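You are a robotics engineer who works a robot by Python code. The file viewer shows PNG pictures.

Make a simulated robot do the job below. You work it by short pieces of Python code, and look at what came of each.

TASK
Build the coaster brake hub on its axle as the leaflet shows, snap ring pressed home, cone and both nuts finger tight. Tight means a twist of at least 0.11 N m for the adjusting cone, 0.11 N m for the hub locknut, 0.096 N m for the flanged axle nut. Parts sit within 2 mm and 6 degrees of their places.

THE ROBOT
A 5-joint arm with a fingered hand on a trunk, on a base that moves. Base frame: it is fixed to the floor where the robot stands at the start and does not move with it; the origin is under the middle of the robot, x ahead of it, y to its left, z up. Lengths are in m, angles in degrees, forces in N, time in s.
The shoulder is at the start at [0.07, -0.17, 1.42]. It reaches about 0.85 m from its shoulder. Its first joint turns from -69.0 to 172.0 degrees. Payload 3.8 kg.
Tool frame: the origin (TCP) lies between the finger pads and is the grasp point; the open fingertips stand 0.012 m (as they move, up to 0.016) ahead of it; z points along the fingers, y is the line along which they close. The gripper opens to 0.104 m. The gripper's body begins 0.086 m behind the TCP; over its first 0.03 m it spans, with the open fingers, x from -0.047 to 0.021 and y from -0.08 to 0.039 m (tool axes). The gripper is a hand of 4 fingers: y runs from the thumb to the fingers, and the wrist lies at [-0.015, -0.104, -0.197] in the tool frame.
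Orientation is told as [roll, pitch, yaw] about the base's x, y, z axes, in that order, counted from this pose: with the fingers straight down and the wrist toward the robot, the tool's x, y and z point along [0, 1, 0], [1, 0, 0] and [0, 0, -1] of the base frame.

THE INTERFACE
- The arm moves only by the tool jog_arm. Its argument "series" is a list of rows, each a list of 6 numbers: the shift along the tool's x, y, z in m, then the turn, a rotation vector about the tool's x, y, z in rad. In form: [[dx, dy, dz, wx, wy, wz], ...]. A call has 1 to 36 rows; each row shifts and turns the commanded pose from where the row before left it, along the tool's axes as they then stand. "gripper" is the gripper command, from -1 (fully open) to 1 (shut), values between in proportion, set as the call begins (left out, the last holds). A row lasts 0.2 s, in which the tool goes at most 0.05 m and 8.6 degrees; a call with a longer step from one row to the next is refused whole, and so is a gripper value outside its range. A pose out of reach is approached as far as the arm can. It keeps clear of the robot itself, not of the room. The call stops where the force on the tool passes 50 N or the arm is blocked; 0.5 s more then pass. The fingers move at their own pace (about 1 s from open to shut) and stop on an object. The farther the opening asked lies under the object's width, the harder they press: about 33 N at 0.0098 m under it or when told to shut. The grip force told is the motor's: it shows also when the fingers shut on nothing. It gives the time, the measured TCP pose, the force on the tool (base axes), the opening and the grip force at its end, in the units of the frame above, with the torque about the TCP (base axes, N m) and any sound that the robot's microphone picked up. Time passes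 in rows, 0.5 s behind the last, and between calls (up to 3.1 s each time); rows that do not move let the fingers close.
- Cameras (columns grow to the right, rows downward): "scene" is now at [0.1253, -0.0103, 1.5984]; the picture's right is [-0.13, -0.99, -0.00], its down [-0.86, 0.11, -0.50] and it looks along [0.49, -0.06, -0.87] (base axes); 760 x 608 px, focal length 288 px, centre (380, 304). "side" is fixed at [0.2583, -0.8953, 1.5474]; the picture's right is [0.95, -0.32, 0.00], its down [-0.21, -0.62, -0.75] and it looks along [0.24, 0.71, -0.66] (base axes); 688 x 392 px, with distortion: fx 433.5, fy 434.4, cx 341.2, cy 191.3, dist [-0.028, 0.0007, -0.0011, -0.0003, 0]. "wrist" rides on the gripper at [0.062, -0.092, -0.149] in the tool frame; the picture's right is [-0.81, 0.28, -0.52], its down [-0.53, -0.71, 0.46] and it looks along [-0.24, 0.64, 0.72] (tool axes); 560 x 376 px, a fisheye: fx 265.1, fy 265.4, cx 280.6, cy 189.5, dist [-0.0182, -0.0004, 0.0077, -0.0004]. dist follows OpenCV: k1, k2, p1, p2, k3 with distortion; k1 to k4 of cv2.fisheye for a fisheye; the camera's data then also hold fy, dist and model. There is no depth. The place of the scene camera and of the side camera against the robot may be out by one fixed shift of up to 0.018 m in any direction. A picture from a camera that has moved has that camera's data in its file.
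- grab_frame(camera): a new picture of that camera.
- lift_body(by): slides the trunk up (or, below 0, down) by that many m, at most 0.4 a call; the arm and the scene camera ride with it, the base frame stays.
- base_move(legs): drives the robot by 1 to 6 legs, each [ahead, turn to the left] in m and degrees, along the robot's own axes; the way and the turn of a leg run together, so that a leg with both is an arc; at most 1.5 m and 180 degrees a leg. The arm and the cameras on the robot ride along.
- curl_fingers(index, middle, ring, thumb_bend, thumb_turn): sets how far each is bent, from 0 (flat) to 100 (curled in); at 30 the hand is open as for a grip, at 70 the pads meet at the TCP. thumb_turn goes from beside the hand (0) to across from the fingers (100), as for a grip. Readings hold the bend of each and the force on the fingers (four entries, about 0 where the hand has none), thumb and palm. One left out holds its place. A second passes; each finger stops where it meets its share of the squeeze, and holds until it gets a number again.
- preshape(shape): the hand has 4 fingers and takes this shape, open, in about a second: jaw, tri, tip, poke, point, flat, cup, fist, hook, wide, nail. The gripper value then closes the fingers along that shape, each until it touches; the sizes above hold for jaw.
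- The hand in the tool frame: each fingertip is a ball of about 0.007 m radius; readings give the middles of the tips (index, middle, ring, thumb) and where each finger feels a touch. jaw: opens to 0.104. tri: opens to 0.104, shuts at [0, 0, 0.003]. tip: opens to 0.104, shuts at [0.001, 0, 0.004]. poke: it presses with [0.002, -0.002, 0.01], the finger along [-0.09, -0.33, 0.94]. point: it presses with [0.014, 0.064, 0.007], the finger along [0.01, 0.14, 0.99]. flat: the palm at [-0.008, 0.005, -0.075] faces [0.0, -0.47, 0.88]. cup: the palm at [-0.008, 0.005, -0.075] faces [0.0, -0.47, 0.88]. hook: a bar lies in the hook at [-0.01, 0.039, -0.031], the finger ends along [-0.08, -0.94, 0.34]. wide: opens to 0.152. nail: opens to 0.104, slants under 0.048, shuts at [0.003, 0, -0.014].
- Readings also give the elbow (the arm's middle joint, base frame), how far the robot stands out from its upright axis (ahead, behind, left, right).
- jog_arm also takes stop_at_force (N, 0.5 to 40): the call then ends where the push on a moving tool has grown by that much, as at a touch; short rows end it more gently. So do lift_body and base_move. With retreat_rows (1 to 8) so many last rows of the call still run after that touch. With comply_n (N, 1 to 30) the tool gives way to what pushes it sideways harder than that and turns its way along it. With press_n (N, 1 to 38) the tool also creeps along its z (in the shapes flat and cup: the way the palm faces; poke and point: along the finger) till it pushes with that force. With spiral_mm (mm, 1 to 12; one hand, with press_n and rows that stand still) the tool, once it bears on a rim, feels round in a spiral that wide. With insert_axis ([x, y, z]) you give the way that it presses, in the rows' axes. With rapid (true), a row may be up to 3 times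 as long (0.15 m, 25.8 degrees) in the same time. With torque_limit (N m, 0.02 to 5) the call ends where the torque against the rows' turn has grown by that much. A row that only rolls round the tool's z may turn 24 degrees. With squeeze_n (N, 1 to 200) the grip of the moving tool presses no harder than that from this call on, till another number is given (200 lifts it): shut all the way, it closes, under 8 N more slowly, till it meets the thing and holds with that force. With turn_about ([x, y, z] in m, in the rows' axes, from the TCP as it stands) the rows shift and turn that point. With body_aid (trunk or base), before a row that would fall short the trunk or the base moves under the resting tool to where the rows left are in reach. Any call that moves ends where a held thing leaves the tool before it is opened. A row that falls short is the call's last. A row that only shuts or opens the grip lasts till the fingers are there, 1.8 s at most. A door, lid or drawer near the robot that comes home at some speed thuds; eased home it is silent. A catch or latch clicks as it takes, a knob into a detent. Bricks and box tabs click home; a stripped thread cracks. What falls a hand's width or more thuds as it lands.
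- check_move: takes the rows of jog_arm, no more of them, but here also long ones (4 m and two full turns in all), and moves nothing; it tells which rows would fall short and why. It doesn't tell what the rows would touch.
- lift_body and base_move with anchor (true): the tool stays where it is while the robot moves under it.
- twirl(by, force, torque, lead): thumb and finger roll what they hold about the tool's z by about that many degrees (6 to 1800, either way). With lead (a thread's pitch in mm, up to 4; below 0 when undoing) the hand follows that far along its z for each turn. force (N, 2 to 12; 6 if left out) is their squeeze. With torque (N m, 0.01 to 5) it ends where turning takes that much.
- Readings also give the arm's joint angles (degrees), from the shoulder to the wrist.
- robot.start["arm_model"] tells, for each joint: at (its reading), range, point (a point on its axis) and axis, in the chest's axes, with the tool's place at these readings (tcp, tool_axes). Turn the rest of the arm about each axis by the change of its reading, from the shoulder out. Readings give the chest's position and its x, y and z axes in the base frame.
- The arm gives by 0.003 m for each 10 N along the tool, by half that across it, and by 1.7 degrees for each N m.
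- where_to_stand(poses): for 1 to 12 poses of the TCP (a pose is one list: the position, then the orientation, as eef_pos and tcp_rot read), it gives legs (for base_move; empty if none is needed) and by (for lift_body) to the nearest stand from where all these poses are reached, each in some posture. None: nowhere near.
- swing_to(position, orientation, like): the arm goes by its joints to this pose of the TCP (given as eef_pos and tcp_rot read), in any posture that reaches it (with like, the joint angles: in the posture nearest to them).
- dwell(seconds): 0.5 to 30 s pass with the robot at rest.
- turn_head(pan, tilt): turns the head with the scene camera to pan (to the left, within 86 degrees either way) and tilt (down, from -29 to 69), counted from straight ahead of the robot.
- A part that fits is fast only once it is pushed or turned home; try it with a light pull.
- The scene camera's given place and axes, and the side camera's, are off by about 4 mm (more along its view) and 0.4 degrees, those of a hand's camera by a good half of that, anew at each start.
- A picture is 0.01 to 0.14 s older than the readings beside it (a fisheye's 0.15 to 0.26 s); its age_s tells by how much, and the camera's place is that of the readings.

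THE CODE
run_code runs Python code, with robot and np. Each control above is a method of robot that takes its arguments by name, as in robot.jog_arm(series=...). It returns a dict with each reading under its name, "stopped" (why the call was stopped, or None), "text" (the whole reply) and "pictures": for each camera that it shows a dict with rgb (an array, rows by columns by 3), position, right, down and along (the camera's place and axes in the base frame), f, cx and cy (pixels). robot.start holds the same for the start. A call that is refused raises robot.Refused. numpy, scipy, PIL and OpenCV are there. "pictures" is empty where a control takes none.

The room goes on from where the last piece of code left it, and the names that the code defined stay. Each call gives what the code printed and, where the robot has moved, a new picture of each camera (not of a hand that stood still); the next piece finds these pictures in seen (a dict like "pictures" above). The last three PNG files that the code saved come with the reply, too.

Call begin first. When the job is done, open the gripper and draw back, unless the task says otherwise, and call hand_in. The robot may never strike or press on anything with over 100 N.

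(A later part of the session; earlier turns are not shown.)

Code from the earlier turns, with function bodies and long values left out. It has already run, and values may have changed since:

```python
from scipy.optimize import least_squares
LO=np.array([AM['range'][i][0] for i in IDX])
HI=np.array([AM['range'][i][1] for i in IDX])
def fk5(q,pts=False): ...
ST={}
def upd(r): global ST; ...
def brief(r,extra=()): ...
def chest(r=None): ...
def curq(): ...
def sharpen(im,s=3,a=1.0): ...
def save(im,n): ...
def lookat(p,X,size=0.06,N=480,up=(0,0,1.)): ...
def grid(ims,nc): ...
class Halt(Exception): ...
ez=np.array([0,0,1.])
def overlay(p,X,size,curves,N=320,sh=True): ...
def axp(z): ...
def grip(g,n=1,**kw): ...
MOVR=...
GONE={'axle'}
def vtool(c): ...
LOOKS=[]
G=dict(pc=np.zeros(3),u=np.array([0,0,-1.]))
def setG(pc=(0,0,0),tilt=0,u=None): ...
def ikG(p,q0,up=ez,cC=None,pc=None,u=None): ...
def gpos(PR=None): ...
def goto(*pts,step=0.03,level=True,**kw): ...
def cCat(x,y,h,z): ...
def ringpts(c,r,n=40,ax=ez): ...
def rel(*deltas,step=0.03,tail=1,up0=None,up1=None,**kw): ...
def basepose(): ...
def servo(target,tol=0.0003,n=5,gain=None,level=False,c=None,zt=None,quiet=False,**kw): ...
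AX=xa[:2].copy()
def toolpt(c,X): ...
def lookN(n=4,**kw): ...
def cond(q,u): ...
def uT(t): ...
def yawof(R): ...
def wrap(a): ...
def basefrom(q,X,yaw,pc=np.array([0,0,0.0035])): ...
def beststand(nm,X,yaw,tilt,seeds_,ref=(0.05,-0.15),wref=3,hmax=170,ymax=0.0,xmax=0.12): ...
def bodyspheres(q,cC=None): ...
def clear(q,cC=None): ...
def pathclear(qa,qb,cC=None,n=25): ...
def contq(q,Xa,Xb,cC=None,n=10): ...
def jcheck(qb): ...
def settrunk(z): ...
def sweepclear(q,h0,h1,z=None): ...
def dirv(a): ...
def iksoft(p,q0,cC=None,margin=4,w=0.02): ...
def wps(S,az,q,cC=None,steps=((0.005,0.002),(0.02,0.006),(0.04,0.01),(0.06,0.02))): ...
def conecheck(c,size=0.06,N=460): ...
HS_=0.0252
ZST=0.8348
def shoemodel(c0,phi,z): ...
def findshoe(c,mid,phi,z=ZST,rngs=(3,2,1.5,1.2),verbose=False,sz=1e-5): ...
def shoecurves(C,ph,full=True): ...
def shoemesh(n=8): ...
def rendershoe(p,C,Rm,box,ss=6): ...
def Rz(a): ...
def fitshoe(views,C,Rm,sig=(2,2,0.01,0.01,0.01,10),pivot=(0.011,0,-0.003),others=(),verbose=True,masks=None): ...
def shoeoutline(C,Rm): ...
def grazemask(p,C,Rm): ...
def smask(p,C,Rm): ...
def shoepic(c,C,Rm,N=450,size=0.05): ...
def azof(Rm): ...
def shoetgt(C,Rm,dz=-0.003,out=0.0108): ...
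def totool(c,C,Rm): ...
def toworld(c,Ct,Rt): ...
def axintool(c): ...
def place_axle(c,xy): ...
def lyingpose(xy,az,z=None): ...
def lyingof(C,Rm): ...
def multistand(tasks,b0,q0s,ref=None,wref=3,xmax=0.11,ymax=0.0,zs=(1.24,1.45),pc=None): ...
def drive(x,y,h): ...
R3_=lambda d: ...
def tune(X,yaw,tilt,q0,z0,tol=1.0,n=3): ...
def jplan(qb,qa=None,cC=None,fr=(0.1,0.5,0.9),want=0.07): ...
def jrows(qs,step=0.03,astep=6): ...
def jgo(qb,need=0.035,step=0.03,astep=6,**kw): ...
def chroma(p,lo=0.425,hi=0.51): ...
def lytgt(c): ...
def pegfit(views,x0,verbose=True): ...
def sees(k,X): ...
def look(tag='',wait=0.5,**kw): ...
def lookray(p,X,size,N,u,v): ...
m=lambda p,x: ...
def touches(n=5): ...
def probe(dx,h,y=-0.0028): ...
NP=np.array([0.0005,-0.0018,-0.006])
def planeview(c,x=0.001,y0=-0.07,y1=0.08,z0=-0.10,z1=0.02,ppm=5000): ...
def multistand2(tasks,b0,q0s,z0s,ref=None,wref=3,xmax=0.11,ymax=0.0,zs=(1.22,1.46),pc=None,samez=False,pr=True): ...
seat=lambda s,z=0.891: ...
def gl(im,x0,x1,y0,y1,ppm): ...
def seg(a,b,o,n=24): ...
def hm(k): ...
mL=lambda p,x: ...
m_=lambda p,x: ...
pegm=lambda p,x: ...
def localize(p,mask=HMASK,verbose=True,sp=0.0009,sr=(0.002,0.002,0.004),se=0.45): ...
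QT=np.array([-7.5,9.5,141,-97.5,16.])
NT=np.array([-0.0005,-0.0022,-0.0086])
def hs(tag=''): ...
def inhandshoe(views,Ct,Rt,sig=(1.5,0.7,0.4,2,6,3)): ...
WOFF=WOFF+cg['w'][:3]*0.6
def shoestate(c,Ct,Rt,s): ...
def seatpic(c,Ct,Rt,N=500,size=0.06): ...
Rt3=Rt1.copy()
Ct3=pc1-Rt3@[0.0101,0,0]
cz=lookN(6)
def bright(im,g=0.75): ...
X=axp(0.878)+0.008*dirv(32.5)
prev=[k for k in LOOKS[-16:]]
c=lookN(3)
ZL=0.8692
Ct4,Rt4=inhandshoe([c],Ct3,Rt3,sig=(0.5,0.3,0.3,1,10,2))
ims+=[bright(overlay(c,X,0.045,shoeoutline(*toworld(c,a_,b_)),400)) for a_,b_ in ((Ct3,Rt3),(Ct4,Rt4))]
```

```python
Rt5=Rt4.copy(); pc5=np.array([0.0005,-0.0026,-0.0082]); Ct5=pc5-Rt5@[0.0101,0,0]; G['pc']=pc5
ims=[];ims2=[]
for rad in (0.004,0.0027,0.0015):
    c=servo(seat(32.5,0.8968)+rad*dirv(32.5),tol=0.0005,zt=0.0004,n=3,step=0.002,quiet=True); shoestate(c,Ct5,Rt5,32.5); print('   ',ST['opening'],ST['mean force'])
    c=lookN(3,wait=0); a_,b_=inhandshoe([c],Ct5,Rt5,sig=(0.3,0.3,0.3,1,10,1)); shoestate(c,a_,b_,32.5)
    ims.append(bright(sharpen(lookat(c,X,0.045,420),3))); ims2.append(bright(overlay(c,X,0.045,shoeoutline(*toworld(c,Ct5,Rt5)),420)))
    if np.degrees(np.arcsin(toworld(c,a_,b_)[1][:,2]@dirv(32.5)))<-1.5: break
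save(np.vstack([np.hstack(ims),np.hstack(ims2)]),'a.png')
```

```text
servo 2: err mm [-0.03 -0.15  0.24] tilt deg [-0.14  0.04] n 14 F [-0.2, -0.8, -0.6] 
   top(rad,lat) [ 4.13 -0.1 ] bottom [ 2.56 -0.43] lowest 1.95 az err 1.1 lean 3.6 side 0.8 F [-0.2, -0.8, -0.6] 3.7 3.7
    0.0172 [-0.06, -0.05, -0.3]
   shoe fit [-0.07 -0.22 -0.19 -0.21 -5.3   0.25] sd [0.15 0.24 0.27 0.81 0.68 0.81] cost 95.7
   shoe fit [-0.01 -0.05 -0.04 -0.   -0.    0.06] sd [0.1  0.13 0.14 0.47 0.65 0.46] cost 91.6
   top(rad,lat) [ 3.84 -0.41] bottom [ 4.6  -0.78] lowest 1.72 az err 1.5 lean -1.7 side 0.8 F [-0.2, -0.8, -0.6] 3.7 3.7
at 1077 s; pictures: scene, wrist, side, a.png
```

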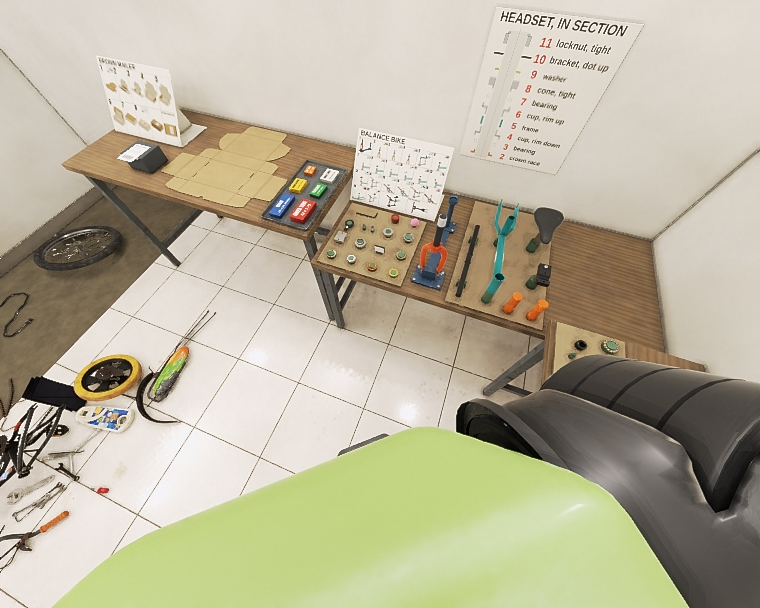

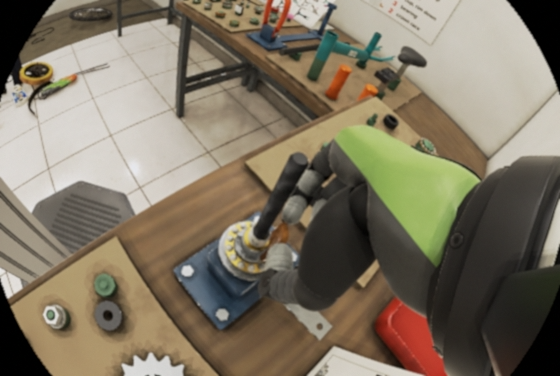

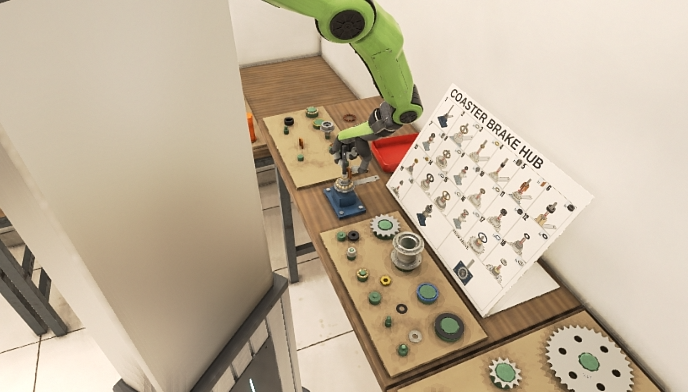

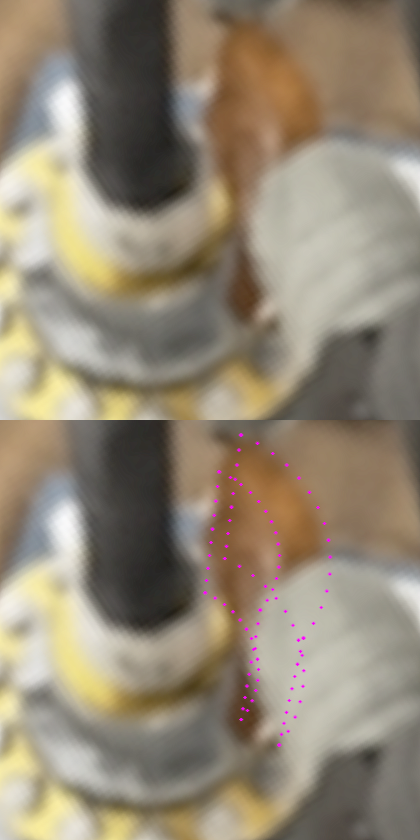

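```python
ims=[];ims2=[]
for rad,z in ((0.0025,0.8966),(0.0012,0.8962),(0.0007,0.8950)):
    c=servo(seat(32.5,z)+rad*dirv(32.5),tol=0.0005,zt=0.0003,n=3,step=0.002,quiet=True); shoestate(c,Ct5,Rt5,32.5); print('   ',ST['opening'],ST['mean force'],touches(3))
    c=lookN(3,wait=0)
    ims.append(bright(sharpen(lookat(c,X,0.045,420),3))); ims2.append(bright(overlay(c,X,0.045,shoeoutline(*toworld(c,Ct5,Rt5)),420)))
    if np.linalg.norm(ST['mean force'])>1.2: break
save(np.vstack([np.hstack(ims),np.hstack(ims2)]),'a.png')
```

```text
servo 2: err mm [-0.14 -0.33 -0.1 ] tilt deg [-0.06  0.03] n 13 F [-0.4, 0.0, 0.9] 
   top(rad,lat) [ 2.82 -0.09] bottom [ 1.23 -0.41] lowest 2.08 az err 1.6 lean 3.6 side 0.7 F [-0.4, 0.0, 0.9] 4.1 4.1
    0.0172 [0.08, -0.01, -0.01] (array([ 3.6, 11.7, -6.8]), array([  2.1, -11.9,  -6.8]), array([0. , 0.2, 0.2]))
  servo 3: err mm [-0.46  0.43 -0.85] tilt deg [-0.04  0.04] n 12 F [0.2, 0.0, -0.3] 
   top(rad,lat) [ 1.38 -0.92] bottom [-0.22 -1.24] lowest 2.43 az err 1.8 lean 3.6 side 0.7 F [0.2, 0.0, -0.3] 3.5 3.4
    0.0174 [-0.18, 0.16, -0.5] (array([ 4.1, 12.4, -7.1]), array([  2.4, -12.2,  -6.8]), array([-0.1,  0.1,  0.1]))
  servo 2: err mm [-0.25  0.36 -0.06] tilt deg [ 0.02 -0.01] n 12 F [0.0, -0.8, 0.3] 
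   top(rad,lat) [ 0.75 -0.73] bottom [-0.86 -1.02] lowest 0.44 az err 1.7 lean 3.7 side 0.7 F [0.0, -0.8, 0.3] 3.4 3.4
    0.0174 [-0.27, -0.04, -0.17] (array([ 4. , 12.1, -6.7]), array([  3.1, -11.8,  -7.2]), array([-0.3,  0. ,  0.3]))
at 1090 s; pictures: scene, wrist, side, a.png
```

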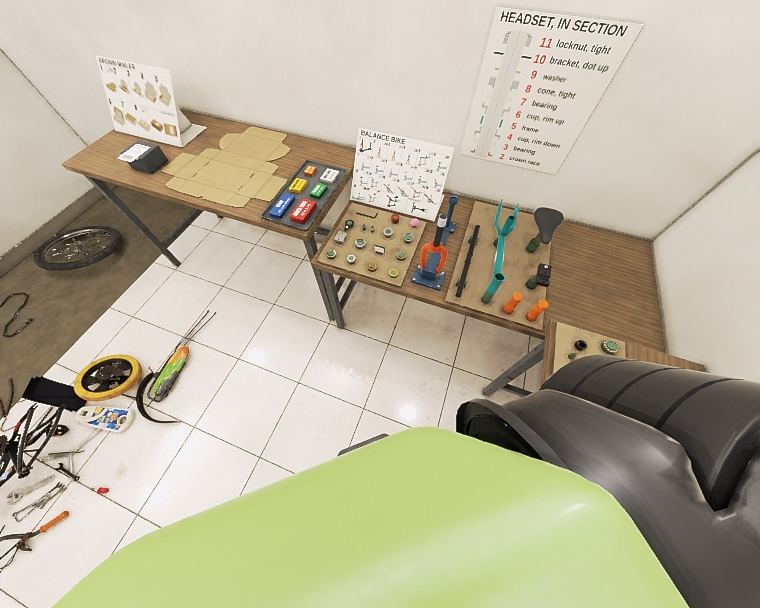

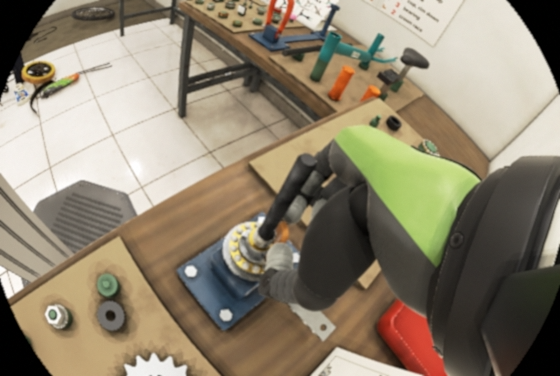

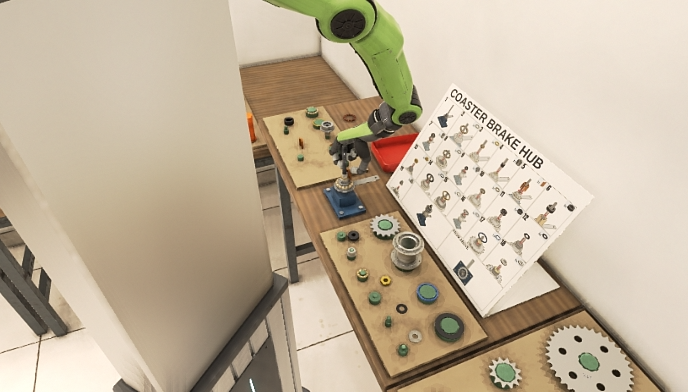

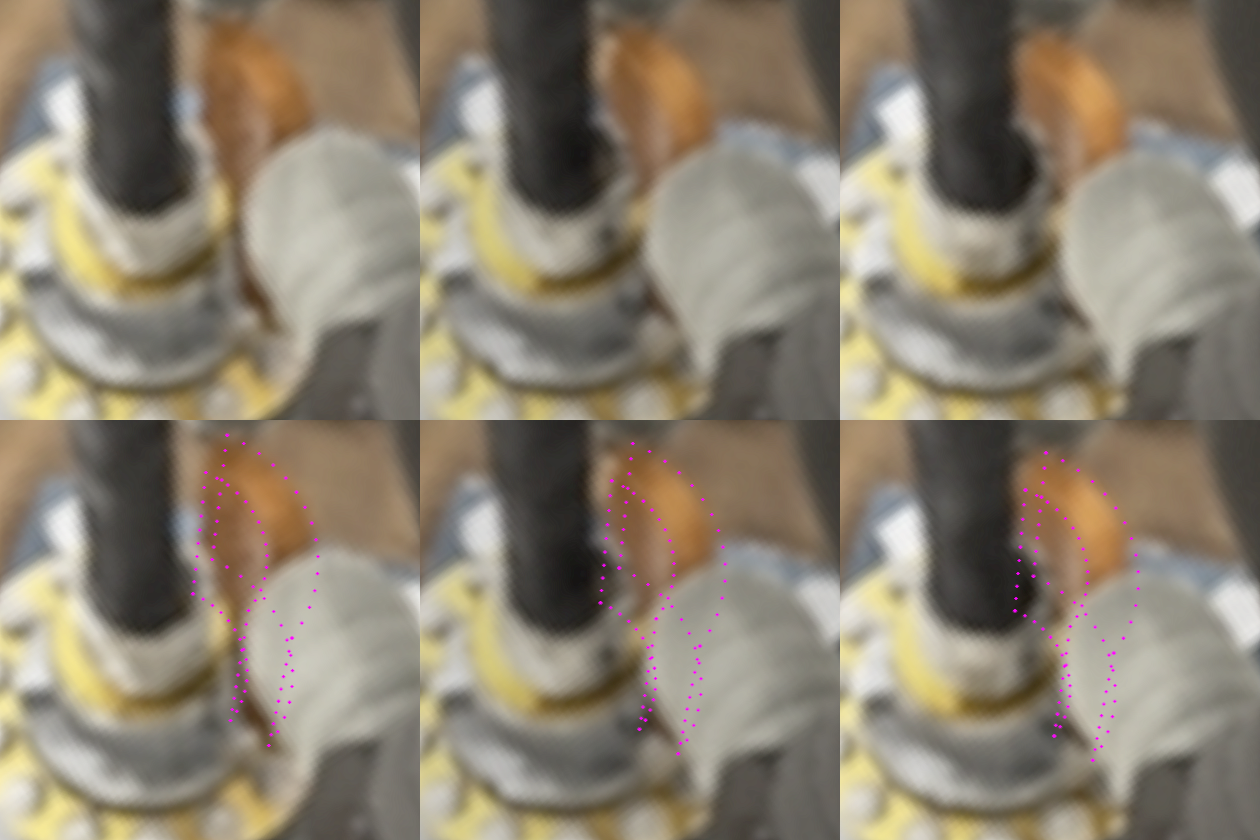

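```python
for k in range(4):
    p=gpos(vtool(c))[0]; e=seat(32.5,p[2])+0.0005*dirv(32.5)-p
    rel((e[0]*0.6,e[1]*0.6,-0.0006)); c=look(verbose=False); shoestate(c,Ct5,Rt5,32.5); t=touches(2); print('    ',np.round(gpos(vtool(c))[0][2],4),t)
    if t[2][2]<-0.5 or gpos(vtool(c))[0][2]<0.8935: break
if t[2][2]<-0.5:
    grip(0.5,n=2); c1=look(verbose=False); print(ST['finger forces'])
    rel((0,0,0.006),step=0.002); rel(0.022*dirv(32.5)+[0,0,0.006],step=0.006); c2=lookN(3)
    Cs,ps=findshoe(c2,(axp(0)+0.0133*dirv(32.5))[:2],32.5,z=ZL+HS_,verbose=True); print(np.round((Cs[:2]-AX)*1000,2),ps)
    save(np.hstack([bright(sharpen(lookat(c1,X,0.05,440),3)),bright(sharpen(lookat(c2,X,0.05,440),3)),bright(overlay(c2,X,0.05,shoeoutline(axp(ZL+HS_),Rz(32.5)),440))]),'a.png')
```

```text
top(rad,lat) [0.96 0.29] bottom [-0.67  0.02] lowest -0.04 az err 1.1 lean 3.7 side 0.6 F [0.8, 0.5, 0.1] 3.3 3.4
     0.8946 (array([ 3.8, 11.8, -6.8]), array([  2.7, -11.9,  -7.5]), array([-0.1, -0.1,  0.3]))
   top(rad,lat) [1.07 0.32] bottom [-0.57  0.04] lowest -0.03 az err 1.1 lean 3.7 side 0.6 F [0.7, -0.8, 0.0] 3.5 3.4
     0.8946 (array([ 3.6, 11.8, -7.1]), array([  3.4, -12. ,  -7. ]), array([-0.1,  0.2,  0.5]))
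   top(rad,lat) [ 0.15 -0.34] bottom [-1.44 -0.64] lowest -1.35 az err 1.1 lean 3.6 side 0.7 F [0.0, 0.8, -0.2] 3.6 3.6
     0.8933 (array([ 4.8, 11.4, -7.2]), array([  3.2, -11.8,  -7.2]), array([-0.2, -0. , -0.1]))
at 1096 s; pictures: scene, wrist, side
```

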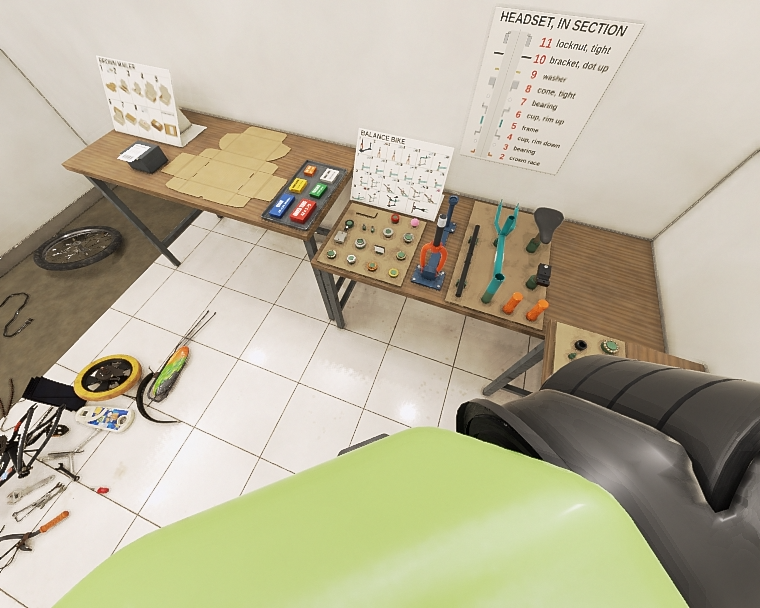

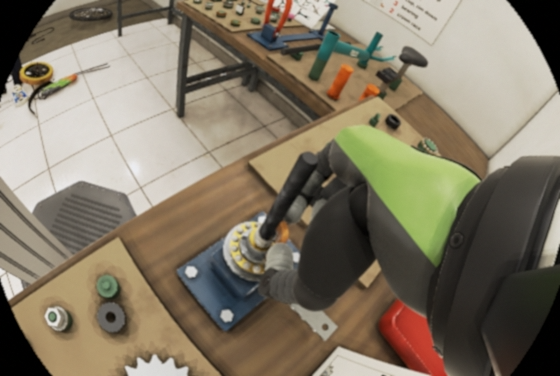

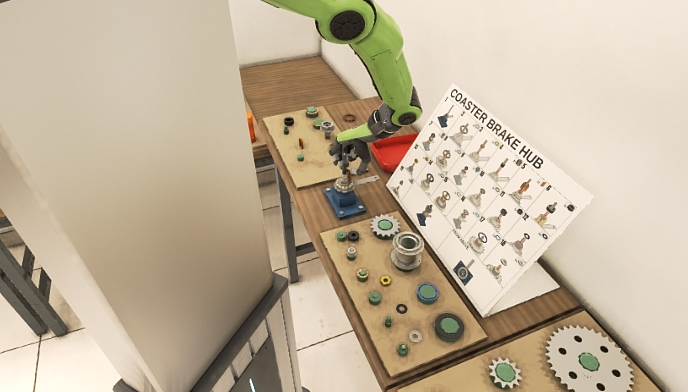

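```python
for k in range(6):
    p=gpos(vtool(c))[0]; e=seat(32.5,p[2])+0.0005*dirv(32.5)-p
    rel((e[0]*0.5,e[1]*0.5,-0.0006)); c=look(verbose=False); shoestate(c,Ct5,Rt5,32.5); t=touches(3); print('    ',np.round(gpos(vtool(c))[0][2],4),t)
    if t[2][2]<-0.7 or gpos(vtool(c))[0][2]<0.8895: break
c=lookN(4,wait=0)
save(np.hstack([bright(sharpen(lookat(c,X,0.045,600),3)),bright(overlay(c,X,0.045,shoeoutline(*toworld(c,Ct5,Rt5)),600))]),'a.png')
```

```text
top(rad,lat) [ 0.62 -0.29] bottom [-1.02 -0.56] lowest -1.23 az err 0.7 lean 3.7 side 0.6 F [-0.1, 0.0, 0.2] 3.8 4.0
     0.8934 (array([ 4. , 12.2, -7.2]), array([  2.9, -11.9,  -7.4]), array([ 0.1, -0.3, -1. ]))
at 1098 s; pictures: scene, wrist, side, a.png
```

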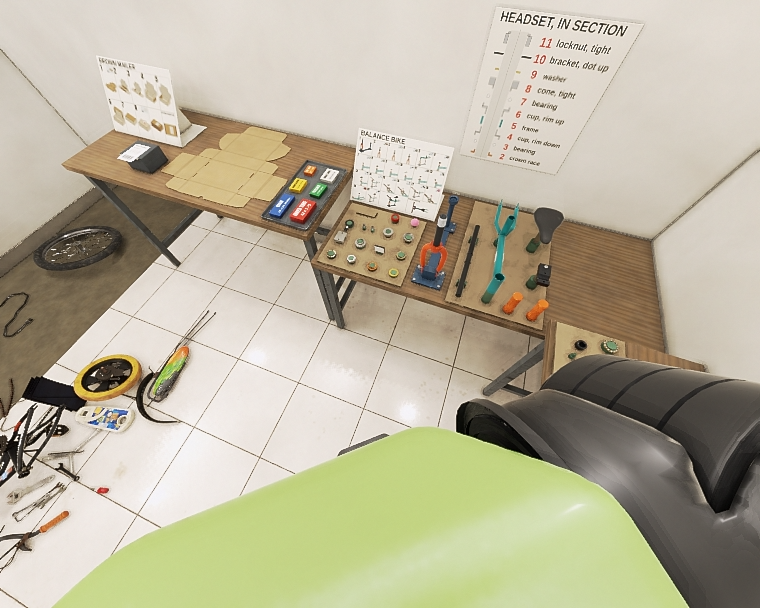

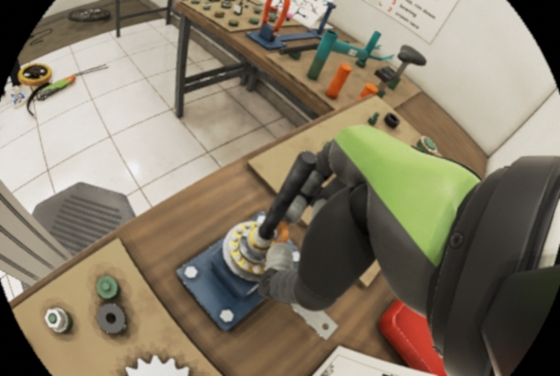

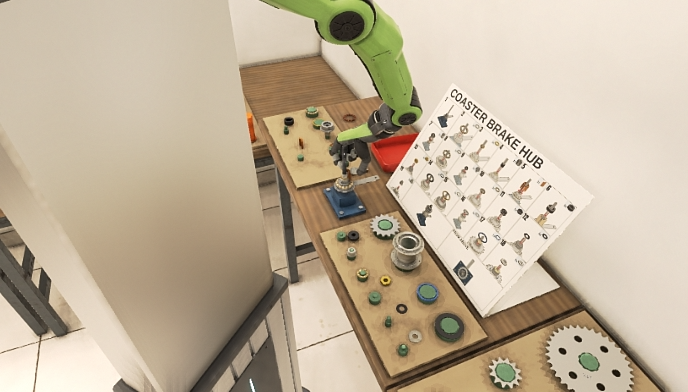

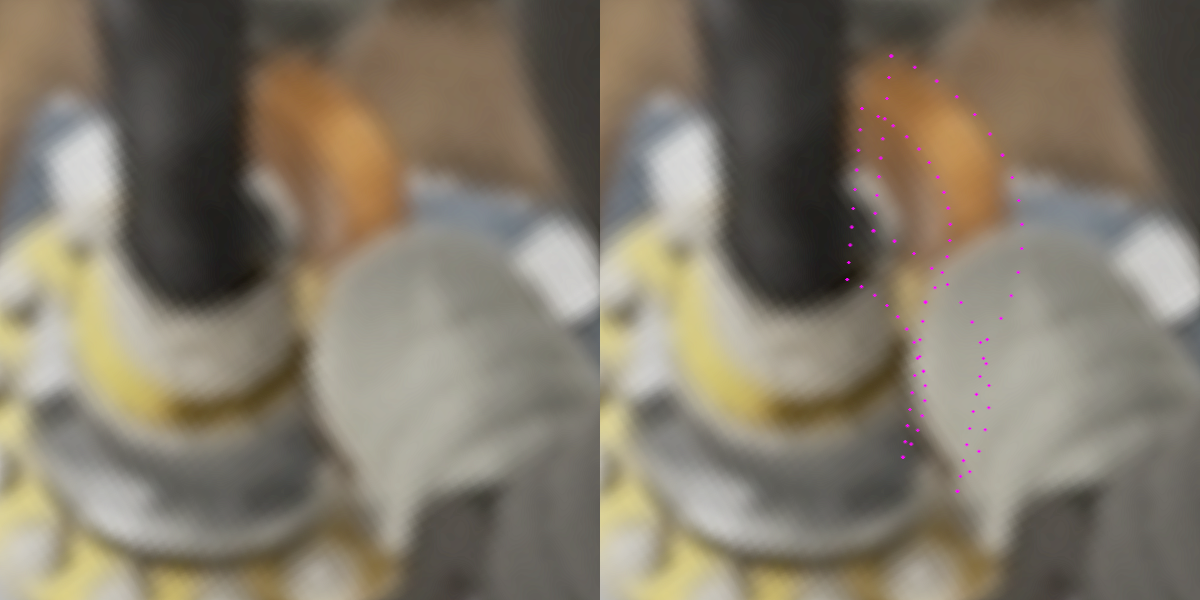

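```python
ZL=0.8684
grip(0.5,n=2); c1=look(verbose=False); print(ST['finger forces'])
rel((0,0,0.006),step=0.002); rel(0.022*dirv(32.5)+[0,0,0.006],step=0.006); c2=lookN(3)
Cs,ps=findshoe(c2,(axp(0)+0.0133*dirv(32.5))[:2],32.5,z=ZL+HS_,verbose=True); print(np.round((Cs[:2]-AX)*1000,2),ps)
save(np.hstack([bright(sharpen(lookat(c1,X,0.05,440),3)),bright(sharpen(lookat(c2,X,0.05,440),3)),bright(overlay(c2,X,0.05,shoeoutline(axp(ZL+HS_),Rz(32.5)),440))]),'a.png')
```

```text
[0.0, 0.1, 0.1, 0.0, 0.0, 0.1]
  fit [ 533.33 -140.21    5.59  893.6 ] sd [0.09 0.12 0.12 0.01] n 29/30 med 0.13px
[-0.57  0.24] 32.03394782099062
at 1103 s; pictures: scene, wrist, side, a.png
```

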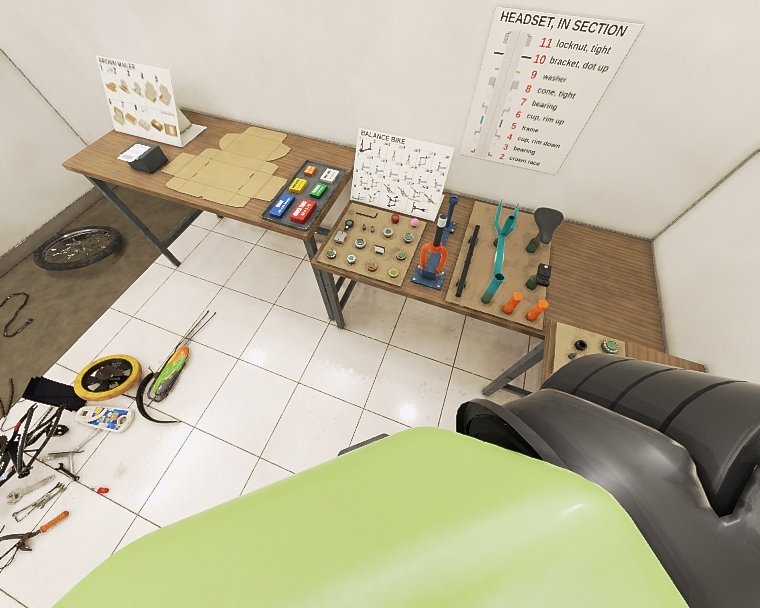

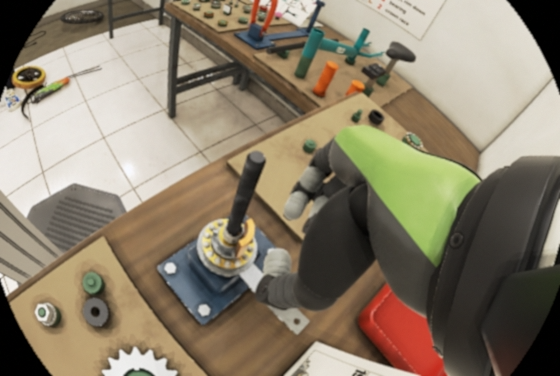

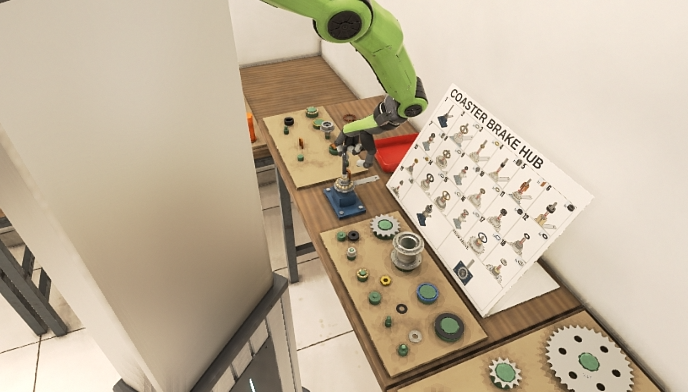

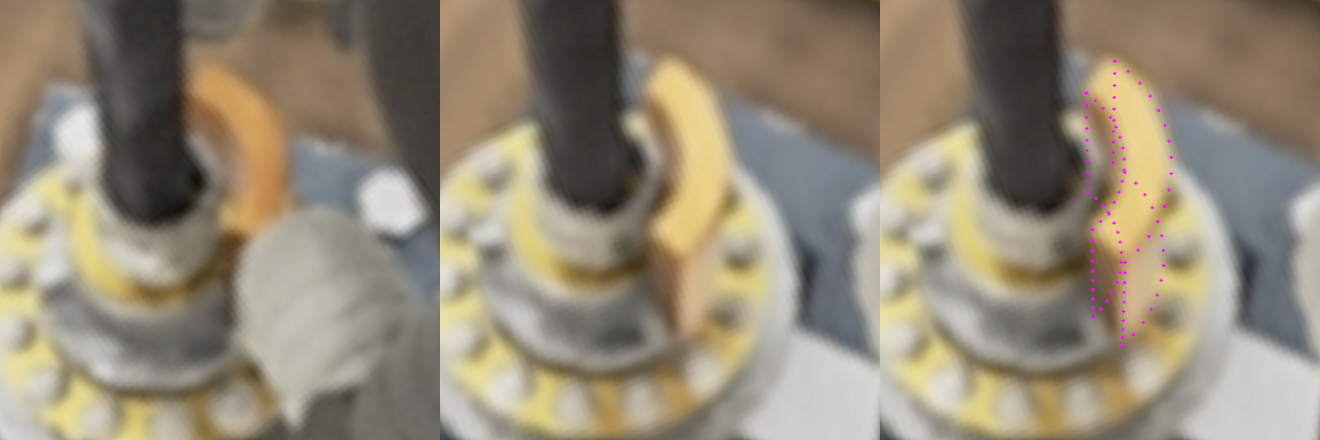

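```python
GONE.add('shoe1'); print(GONE,list(MOVR))
setG(NP,15); rel(0.02*dirv(32.5)+[0,0,0.02],step=0.012); goto((0.555,-0.05,0.94),(0.50,0.08,1.0),step=0.025)
def multistand3(tasks,xy0,q0s,h0s,z0s,ref=None,wref=3,xmax=0.11,ymax=0.0,zs=(1.22,1.46),pc=None):
    """common base x,y; a heading and trunk height for each task"""
    pc=NP if pc is None else pc; ref=np.array(xy0 if ref is None else ref); pen=lambda v:max(0,v)
    def f(v):
        o=[pen(v[0]/100-xmax)*400,pen(v[1]/100-ymax)*400,*((v[:2]/100-ref)*wref)]
        for k,(X,yaw,w,u) in enumerate(tasks):
            q=v[2+7*k:7+7*k]; h=v[7+7*k]; z=v[8+7*k]/100; c,C=cCat(v[0]/100,v[1]/100,h,z); P,R,pts=fk5(q,True); P=c+C@(P+R@pc); R=C@R
            o+=[*((P-X)*1000),*((R@u-ez)*300),wrap(yawof(R)-yaw)*w,*(np.maximum(0,np.maximum(LO+12-q,q-HI+12))*0.4),pen(5-q[1])*0.5,pen(25-q[2])*0.3,pen(1.06-z-pts[2][2])*200,pen(z-zs[1])*300,pen(zs[0]-z)*300,min(cond(q,u),30)*0.6]
        return np.array(o)
    r=least_squares(f,np.r_[xy0[0]*100,xy0[1]*100,np.ravel([np.r_[q,h,z*100] for q,h,z in zip(q0s,h0s,z0s)])],max_nfev=50); v=r.x; b=v[:2]/100; Q_=v[2:].reshape(-1,7)
    print('spot',np.round(b,3),'cost',round(r.cost,1))
    for q,t in zip(Q_,tasks):
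        cC=cCat(*b,q[5],q[6]/100); d=clear(q[:5],cC); print('   q',np.round(q[:5]),'h',round(q[5],1),'z',round(q[6]/100,3),'yaw',round(yawof(cC[1]@fk5(q[:5])[1]),1),'cond',round(cond(q[:5],t[3]),1),{k:round(float(x),3) for k,x in d.items() if x<0.05 and k!='table'})
    return b,Q_
Vs=[k for k in LOOKS if 935<k['st']['time']<990 and k['n']>=12][::4]
C2_,ph2=findshoe(Vs,(0.4838,0.1006),7,verbose=True,sz=0.001); print(C2_,ph2)
S2=C2_+0.0101*dirv(ph2)
b2,Q2=multistand3([(S2,ph2+90,2,uT(10)),(seat(272.5,0.894),2.5,2,uT(15))],(0.08,-0.15),[[-52,45,80,10,50],[-35,25,100,-30,60]],[95,40],[1.40,1.42])
save(grid([overlay(k,C2_+0.012*dirv(ph2)-[0,0,0.006],0.045,shoecurves(C2_,ph2,False),300) for k in Vs[:4]],4),'a.png')
```

```text
{'shoe1', 'axle', 'brass', 'brgB', 'spring'} ['brgA', 'spacer', 'driver', 'brgB', 'spring', 'clutch', 'brass', 'shoe1', 'shoe2', 'shoe3', 'sprocket', 'shell', 'snap', 'cap', 'cone', 'flnut', 'brgS', 'locknut', 'lockw', 'axw']
  fit [484.02 100.8    1.39 835.9 ] sd [0.06 0.05 0.04 0.31] n 180/180 med 0.12px
[0.4708 0.099  0.8359] 7.954180342855533
spot [ 0.11  -0.162] cost 3.9
   q [-52.  43.  77.  13.  59.] h 110.6 z 1.452 yaw 98.0 cond 3.5 {'driver': 0.016}
   q [-22.   5. 112. -51.  31.] h 25.2 z 1.43 yaw 2.5 cond 3.1 {'axle': 0.011}
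at 1106 s; pictures: scene, wrist, side, a.png
```

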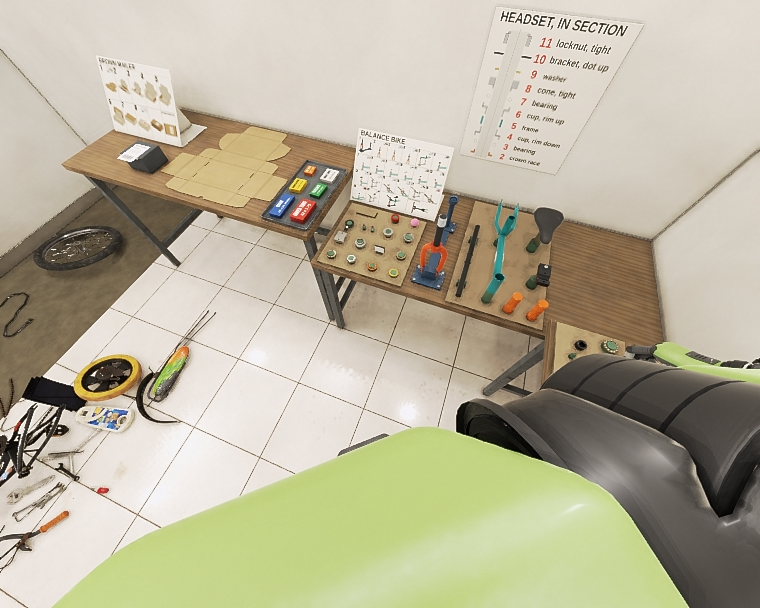

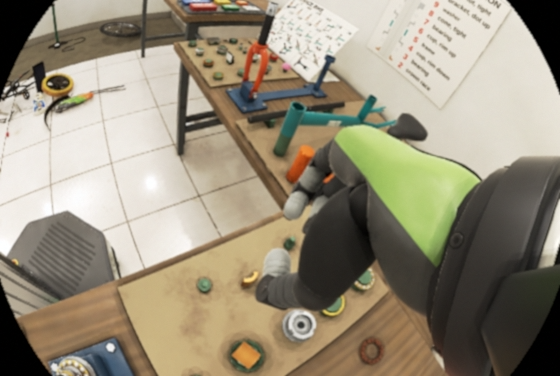

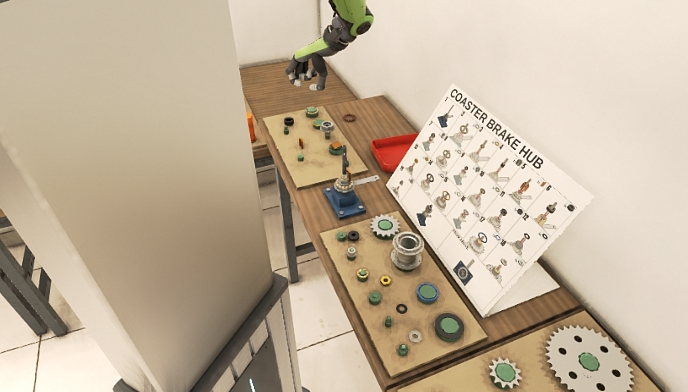

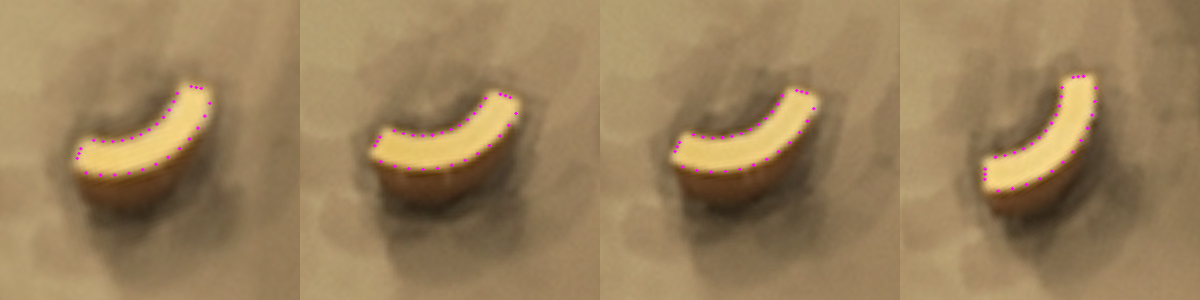

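```python
def drive2(x,y,h,via=None):
    """turn to the travel heading (forward or backward, whichever turns less and is clear), drive, turn"""
    x0,y0,h0=basepose(); d=np.hypot(x-x0,y-y0); a=np.degrees(np.arctan2(y-y0,x-x0)); q=curq(); z=chest()[0][2]; opts=[]
    for sg,hh in((1,a),(-1,a-180),(-1,a+180)):
        if not -130<=hh<=150: continue
        P=[(x0,y0,t) for t in np.linspace(h0,hh,12)]+[(x0+(x-x0)*t,y0+(y-y0)*t,hh) for t in np.linspace(0,1,8)]+[(x,y,t) for t in np.linspace(hh,h,12)]
        m=min(min(clear(q,cCat(*p,z)).values()) for p in P)
        if m>0.045: opts.append((abs(hh-h0)+abs(h-hh),sg,hh,m))
    _,sg,hh,m=min(opts); sp=lambda t:[[0,float(t)]] if abs(t)<170 else [[0,float(t/2)]]*2
    r=upd(robot.base_move(legs=sp(hh-h0)+[[float(sg*d),0]]+sp(h-hh))); print('base',np.round(basepose(),3),'travel heading',round(hh),'clear',round(m,3),r['stopped'])
    if r['stopped']: raise Halt()
jgo(QT); drive2(b2[0],b2[1],Q2[0][5])
setG(NT,10); qP,zP=tune(S2-WOFF,ph2+90,10,Q2[0][:5],Q2[0][6]/100); print(qP,zP)
```

```text
via [-52.  61.  92.  44.  71.] clear 0.133 every row is in reach
 q [ -7.4   9.3 142.2 -98.6  15.7] err [ 0.1 -0.2  1.2 -1.1 -0.3]
base [  0.113  -0.163 109.622] travel heading 90 clear 0.133 None
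  heading 109.6 yaw 95.3 e 0.0000 q [-51.  43.  78.  11.  60.] | by trunk alone z 1.442 e 0.00 [-53.  44.  79.  12.  60.]
[-52.7052  44.468   79.3883  11.7841  59.7732] 1.4424052182650613
at 1119 s; pictures: scene, wrist, side
```

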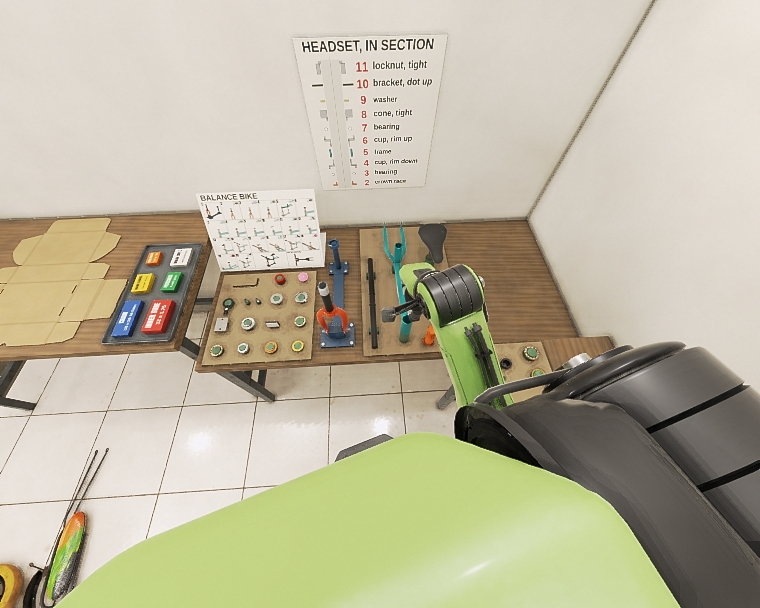

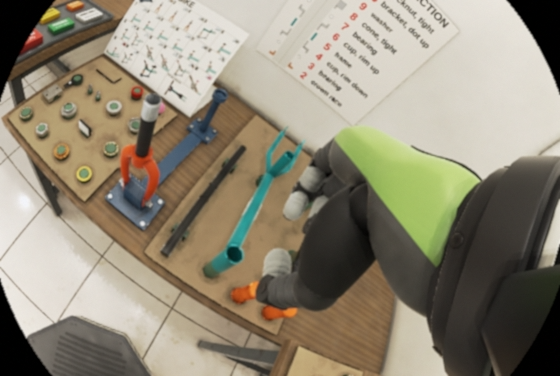

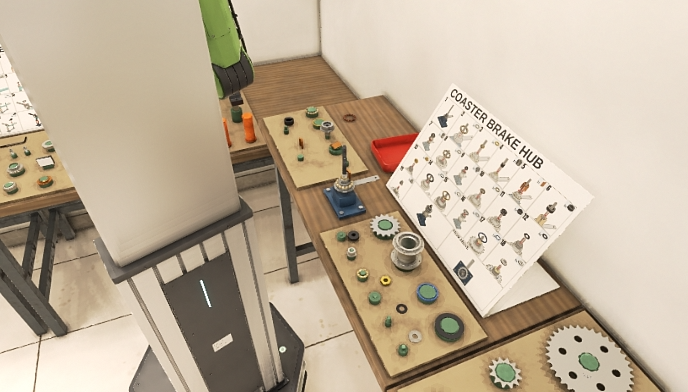

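```python
settrunk(zP); grip(0.47,n=2)
q,e=ikG(S2+[0,0,0.09],qP); print(q,e); jgo(q)
WOFF=np.array([-0.001,0,-0.0007]); c=look(); WOFF=WOFF+c['w'][:3]; c=look(wait=0); WOFF=WOFF+c['w'][:3]; print(WOFF)
goto(S2-WOFF+[0.012,0.0,0.03],step=0.02); v=[look()]
goto(S2-WOFF+[0.0,0.0,0.012],step=0.01); v.append(look())
for k in v: print(*findshoe(k,(C2_+0.0133*dirv(ph2))[:2],ph2,z=ZST,verbose=True))
print(yawof(vtool(v[-1])[1]))
save(np.hstack([overlay(k,S2,0.05,shoecurves(np.r_[C2_[:2],ZST],ph2,False),500) for k in v]),'a.png')
```

```text
[-66.      65.3732  86.0196  28.2214  52.144 ] 0.014348775405285516
 via [-37.  37. 114.  16.  34.] clear 0.054 would fall short: row 10 (row 10: the arm can't take that pose from this posture; short by 0.058 m a
 via [-60.  60. 114.  16.  49.] clear 0.054 would fall short: row 9, 10 (row 9: the arm can't take that pose from this posture; short by 0.049 m
 via [-37.  15. 114.  16.  34.] clear 0.054 every row is in reach
 q [-66.1  65.3  86.   28.1  52.2] err [-0.1 -0.1 -0.  -0.1  0.1]
 loc n=14+85 med=0.52 w=[-1.4 -1.4 -1.  -3.2  1.  -0.8] sdTCP=[0.19 0.17 0.31]
 loc n=13+86 med=0.52 w=[-0.3 -0.2 -0.  -2.5 -0.  -1.2] sdTCP=[0.19 0.17 0.32]
[-0.0027 -0.0016 -0.0017]
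 loc n=8+89 med=0.30 w=[-0.9  0.8  1.8 -0.3  1.4 -2.4] sdTCP=[0.13 0.14 0.33]
 loc n=7+66 med=0.21 w=[ 0.5  1.7  1.3  1.3 -0.4 -4.1] sdTCP=[0.1  0.12 0.37]
  fit [483.85 101.1    1.41 834.8 ] sd [0.05 0.11 0.1  0.01] n 30/30 med 0.07px
[0.4707 0.0992 0.8348] 8.069494744728646
  fit [484.32 101.62   1.92 834.8 ] sd [0.44 0.27 0.62 0.01] n 9/30 med 0.04px
[0.4713 0.0991 0.8348] 10.974991654930808
101.7627264492254
at 1130 s; pictures: scene, wrist, side, a.png
```

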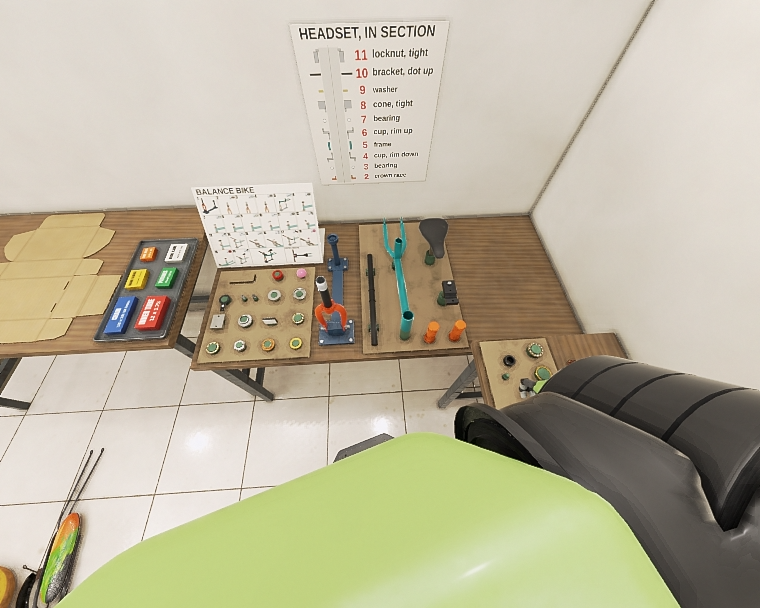

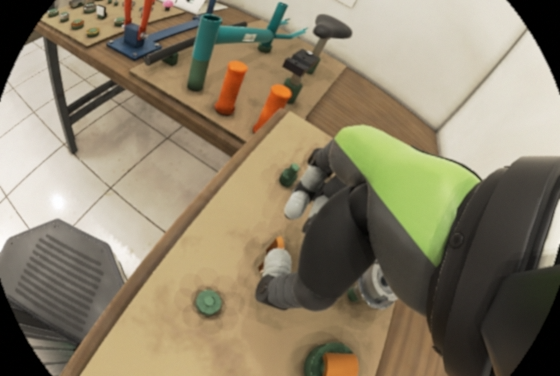

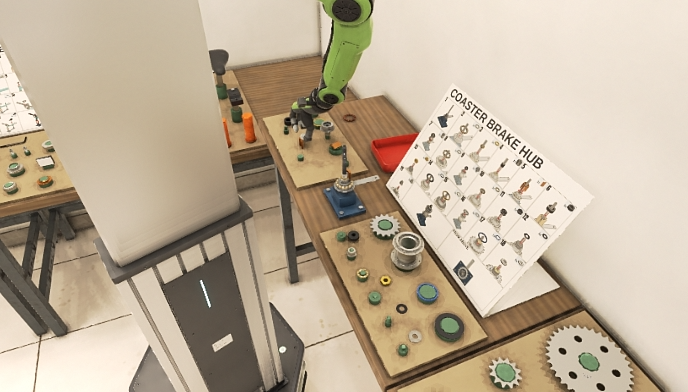

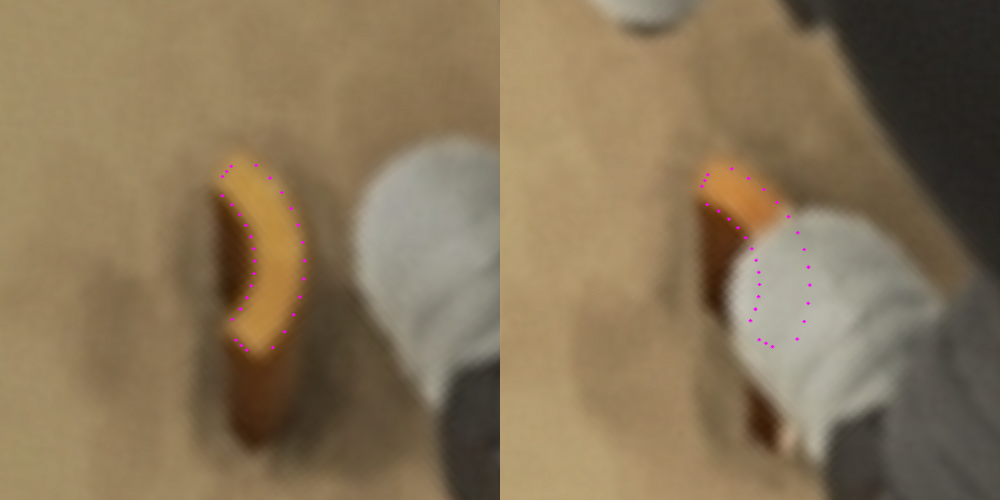

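```python
WOFF=np.array([-0.0028,-0.0004,-0.0006])
C2_=np.array([0.4707,0.0992,0.8349]); ph2=8.0; T2=C2_+0.0101*dirv(ph2); NT=np.array([-0.0009,-0.0022,-0.0087]); setG(NT,10)
c=servo(T2+[0,0,0.005],tol=0.0006,level=True,quiet=True); print('yaw',yawof(vtool(c)[1]))
c=servo(T2+[0,0,0.0015],tol=0.0005,c=c,n=2,quiet=True)
c=servo(T2,tol=0.00045,zt=0.00025,c=c,n=8); e=T2-gpos(vtool(c))[0]; print(ST['finger forces'],'yaw',yawof(vtool(c)[1]),c['sd'],np.round(c['w']*1000,1))
Cx,px=findshoe(c,(C2_+0.0133*dirv(ph2))[:2],ph2,z=ZST,verbose=True); print(np.round(toolpt(c,Cx+0.0101*dirv(px))*1000,2))
if abs(e[2])<0.0004 and np.hypot(*e[:2])<0.0007:
    r=grip(0.66,n=3,squeeze_n=4); brief(r,['finger forces','fingertips']); print(touches(5)); ca=look(); print(np.round(toolpt(ca,T2)*1000,2),ST['opening'],ST['finger forces'])
    save(np.hstack([overlay(k,T2,0.05,shoecurves(C2_,ph2,False),500) for k in (c,ca)]),'a.png')
```

```text
servo 4: err mm [0.17 0.26 0.22] tilt deg [ 0.07 -0.1 ] n 6 F [0.1, -0.6, -0.4] 
yaw 98.30951994192398
  servo 2: err mm [0.44 0.47 0.17] tilt deg [-0.01 -0.1 ] n 5 F [-0.1, -0.5, -0.9] 
  servo 0: err mm [ 0.44  0.47 -1.33] tilt deg [-0.01 -0.1 ] n 5 F [-0.1, -0.5, -0.9] 
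  servo 1: err mm [-0.04 -0.05  0.27] tilt deg [0.07 0.03] n 5 F [0.0, 0.3, -0.3] 
  servo 2: err mm [0.02 0.17 0.2 ] tilt deg [0.08 0.06] n 5 F [-0.5, 0.7, 0.0] 
[0.0, 0.0, 0.0, 0.1, 0.0, 0.0] yaw 97.29478322677942 [0.0868 0.1057 0.4112] [-0.4 -0.9  0.7 -1.1 -0.1 -2. ]
  fit [483.68 100.63   1.43 834.8 ] sd [0.06 0.15 0.14 0.01] n 22/30 med 0.11px
[-0.69 -2.43 -8.76]
time:1141.3 | stopped:None | eef_pos:[0.4811, 0.1031, 0.8266] | tcp_rot:[9.9, 0.0, 97.4] | ft_force:[0.2, -0.2, 1.5] | ft_torque:[0.01, 0.01, -0.02] | opening:0.0179 | grip_force:2.0 | finger forces:[3.3, 0.0, 0.1, 0.0, 3.2, 0.0] | fingertips:[[0.0029, 0.0162, -0.013], [-0.0092, -0.004, -0.0532], [-0.0249, -0.0073, -0.0606], [0.0032, -0.0179, -0.0149]]
(array([ 2.2, 12.1, -8.1]), array([  1.9, -12.1,  -7.1]), array([-0.1, -0.1, -0.6]))
 loc n=5+59 med=0.23 w=[-0.4 -0.9  0.8 -0.9  0.1 -2. ] sdTCP=[0.08 0.11 0.4 ]
[-0.9  -2.07 -8.67] 0.0185 [2.6, 0.0, 0.1, 0.1, 2.6, 0.0]
at 1144 s; pictures: scene, wrist, side, a.png
```

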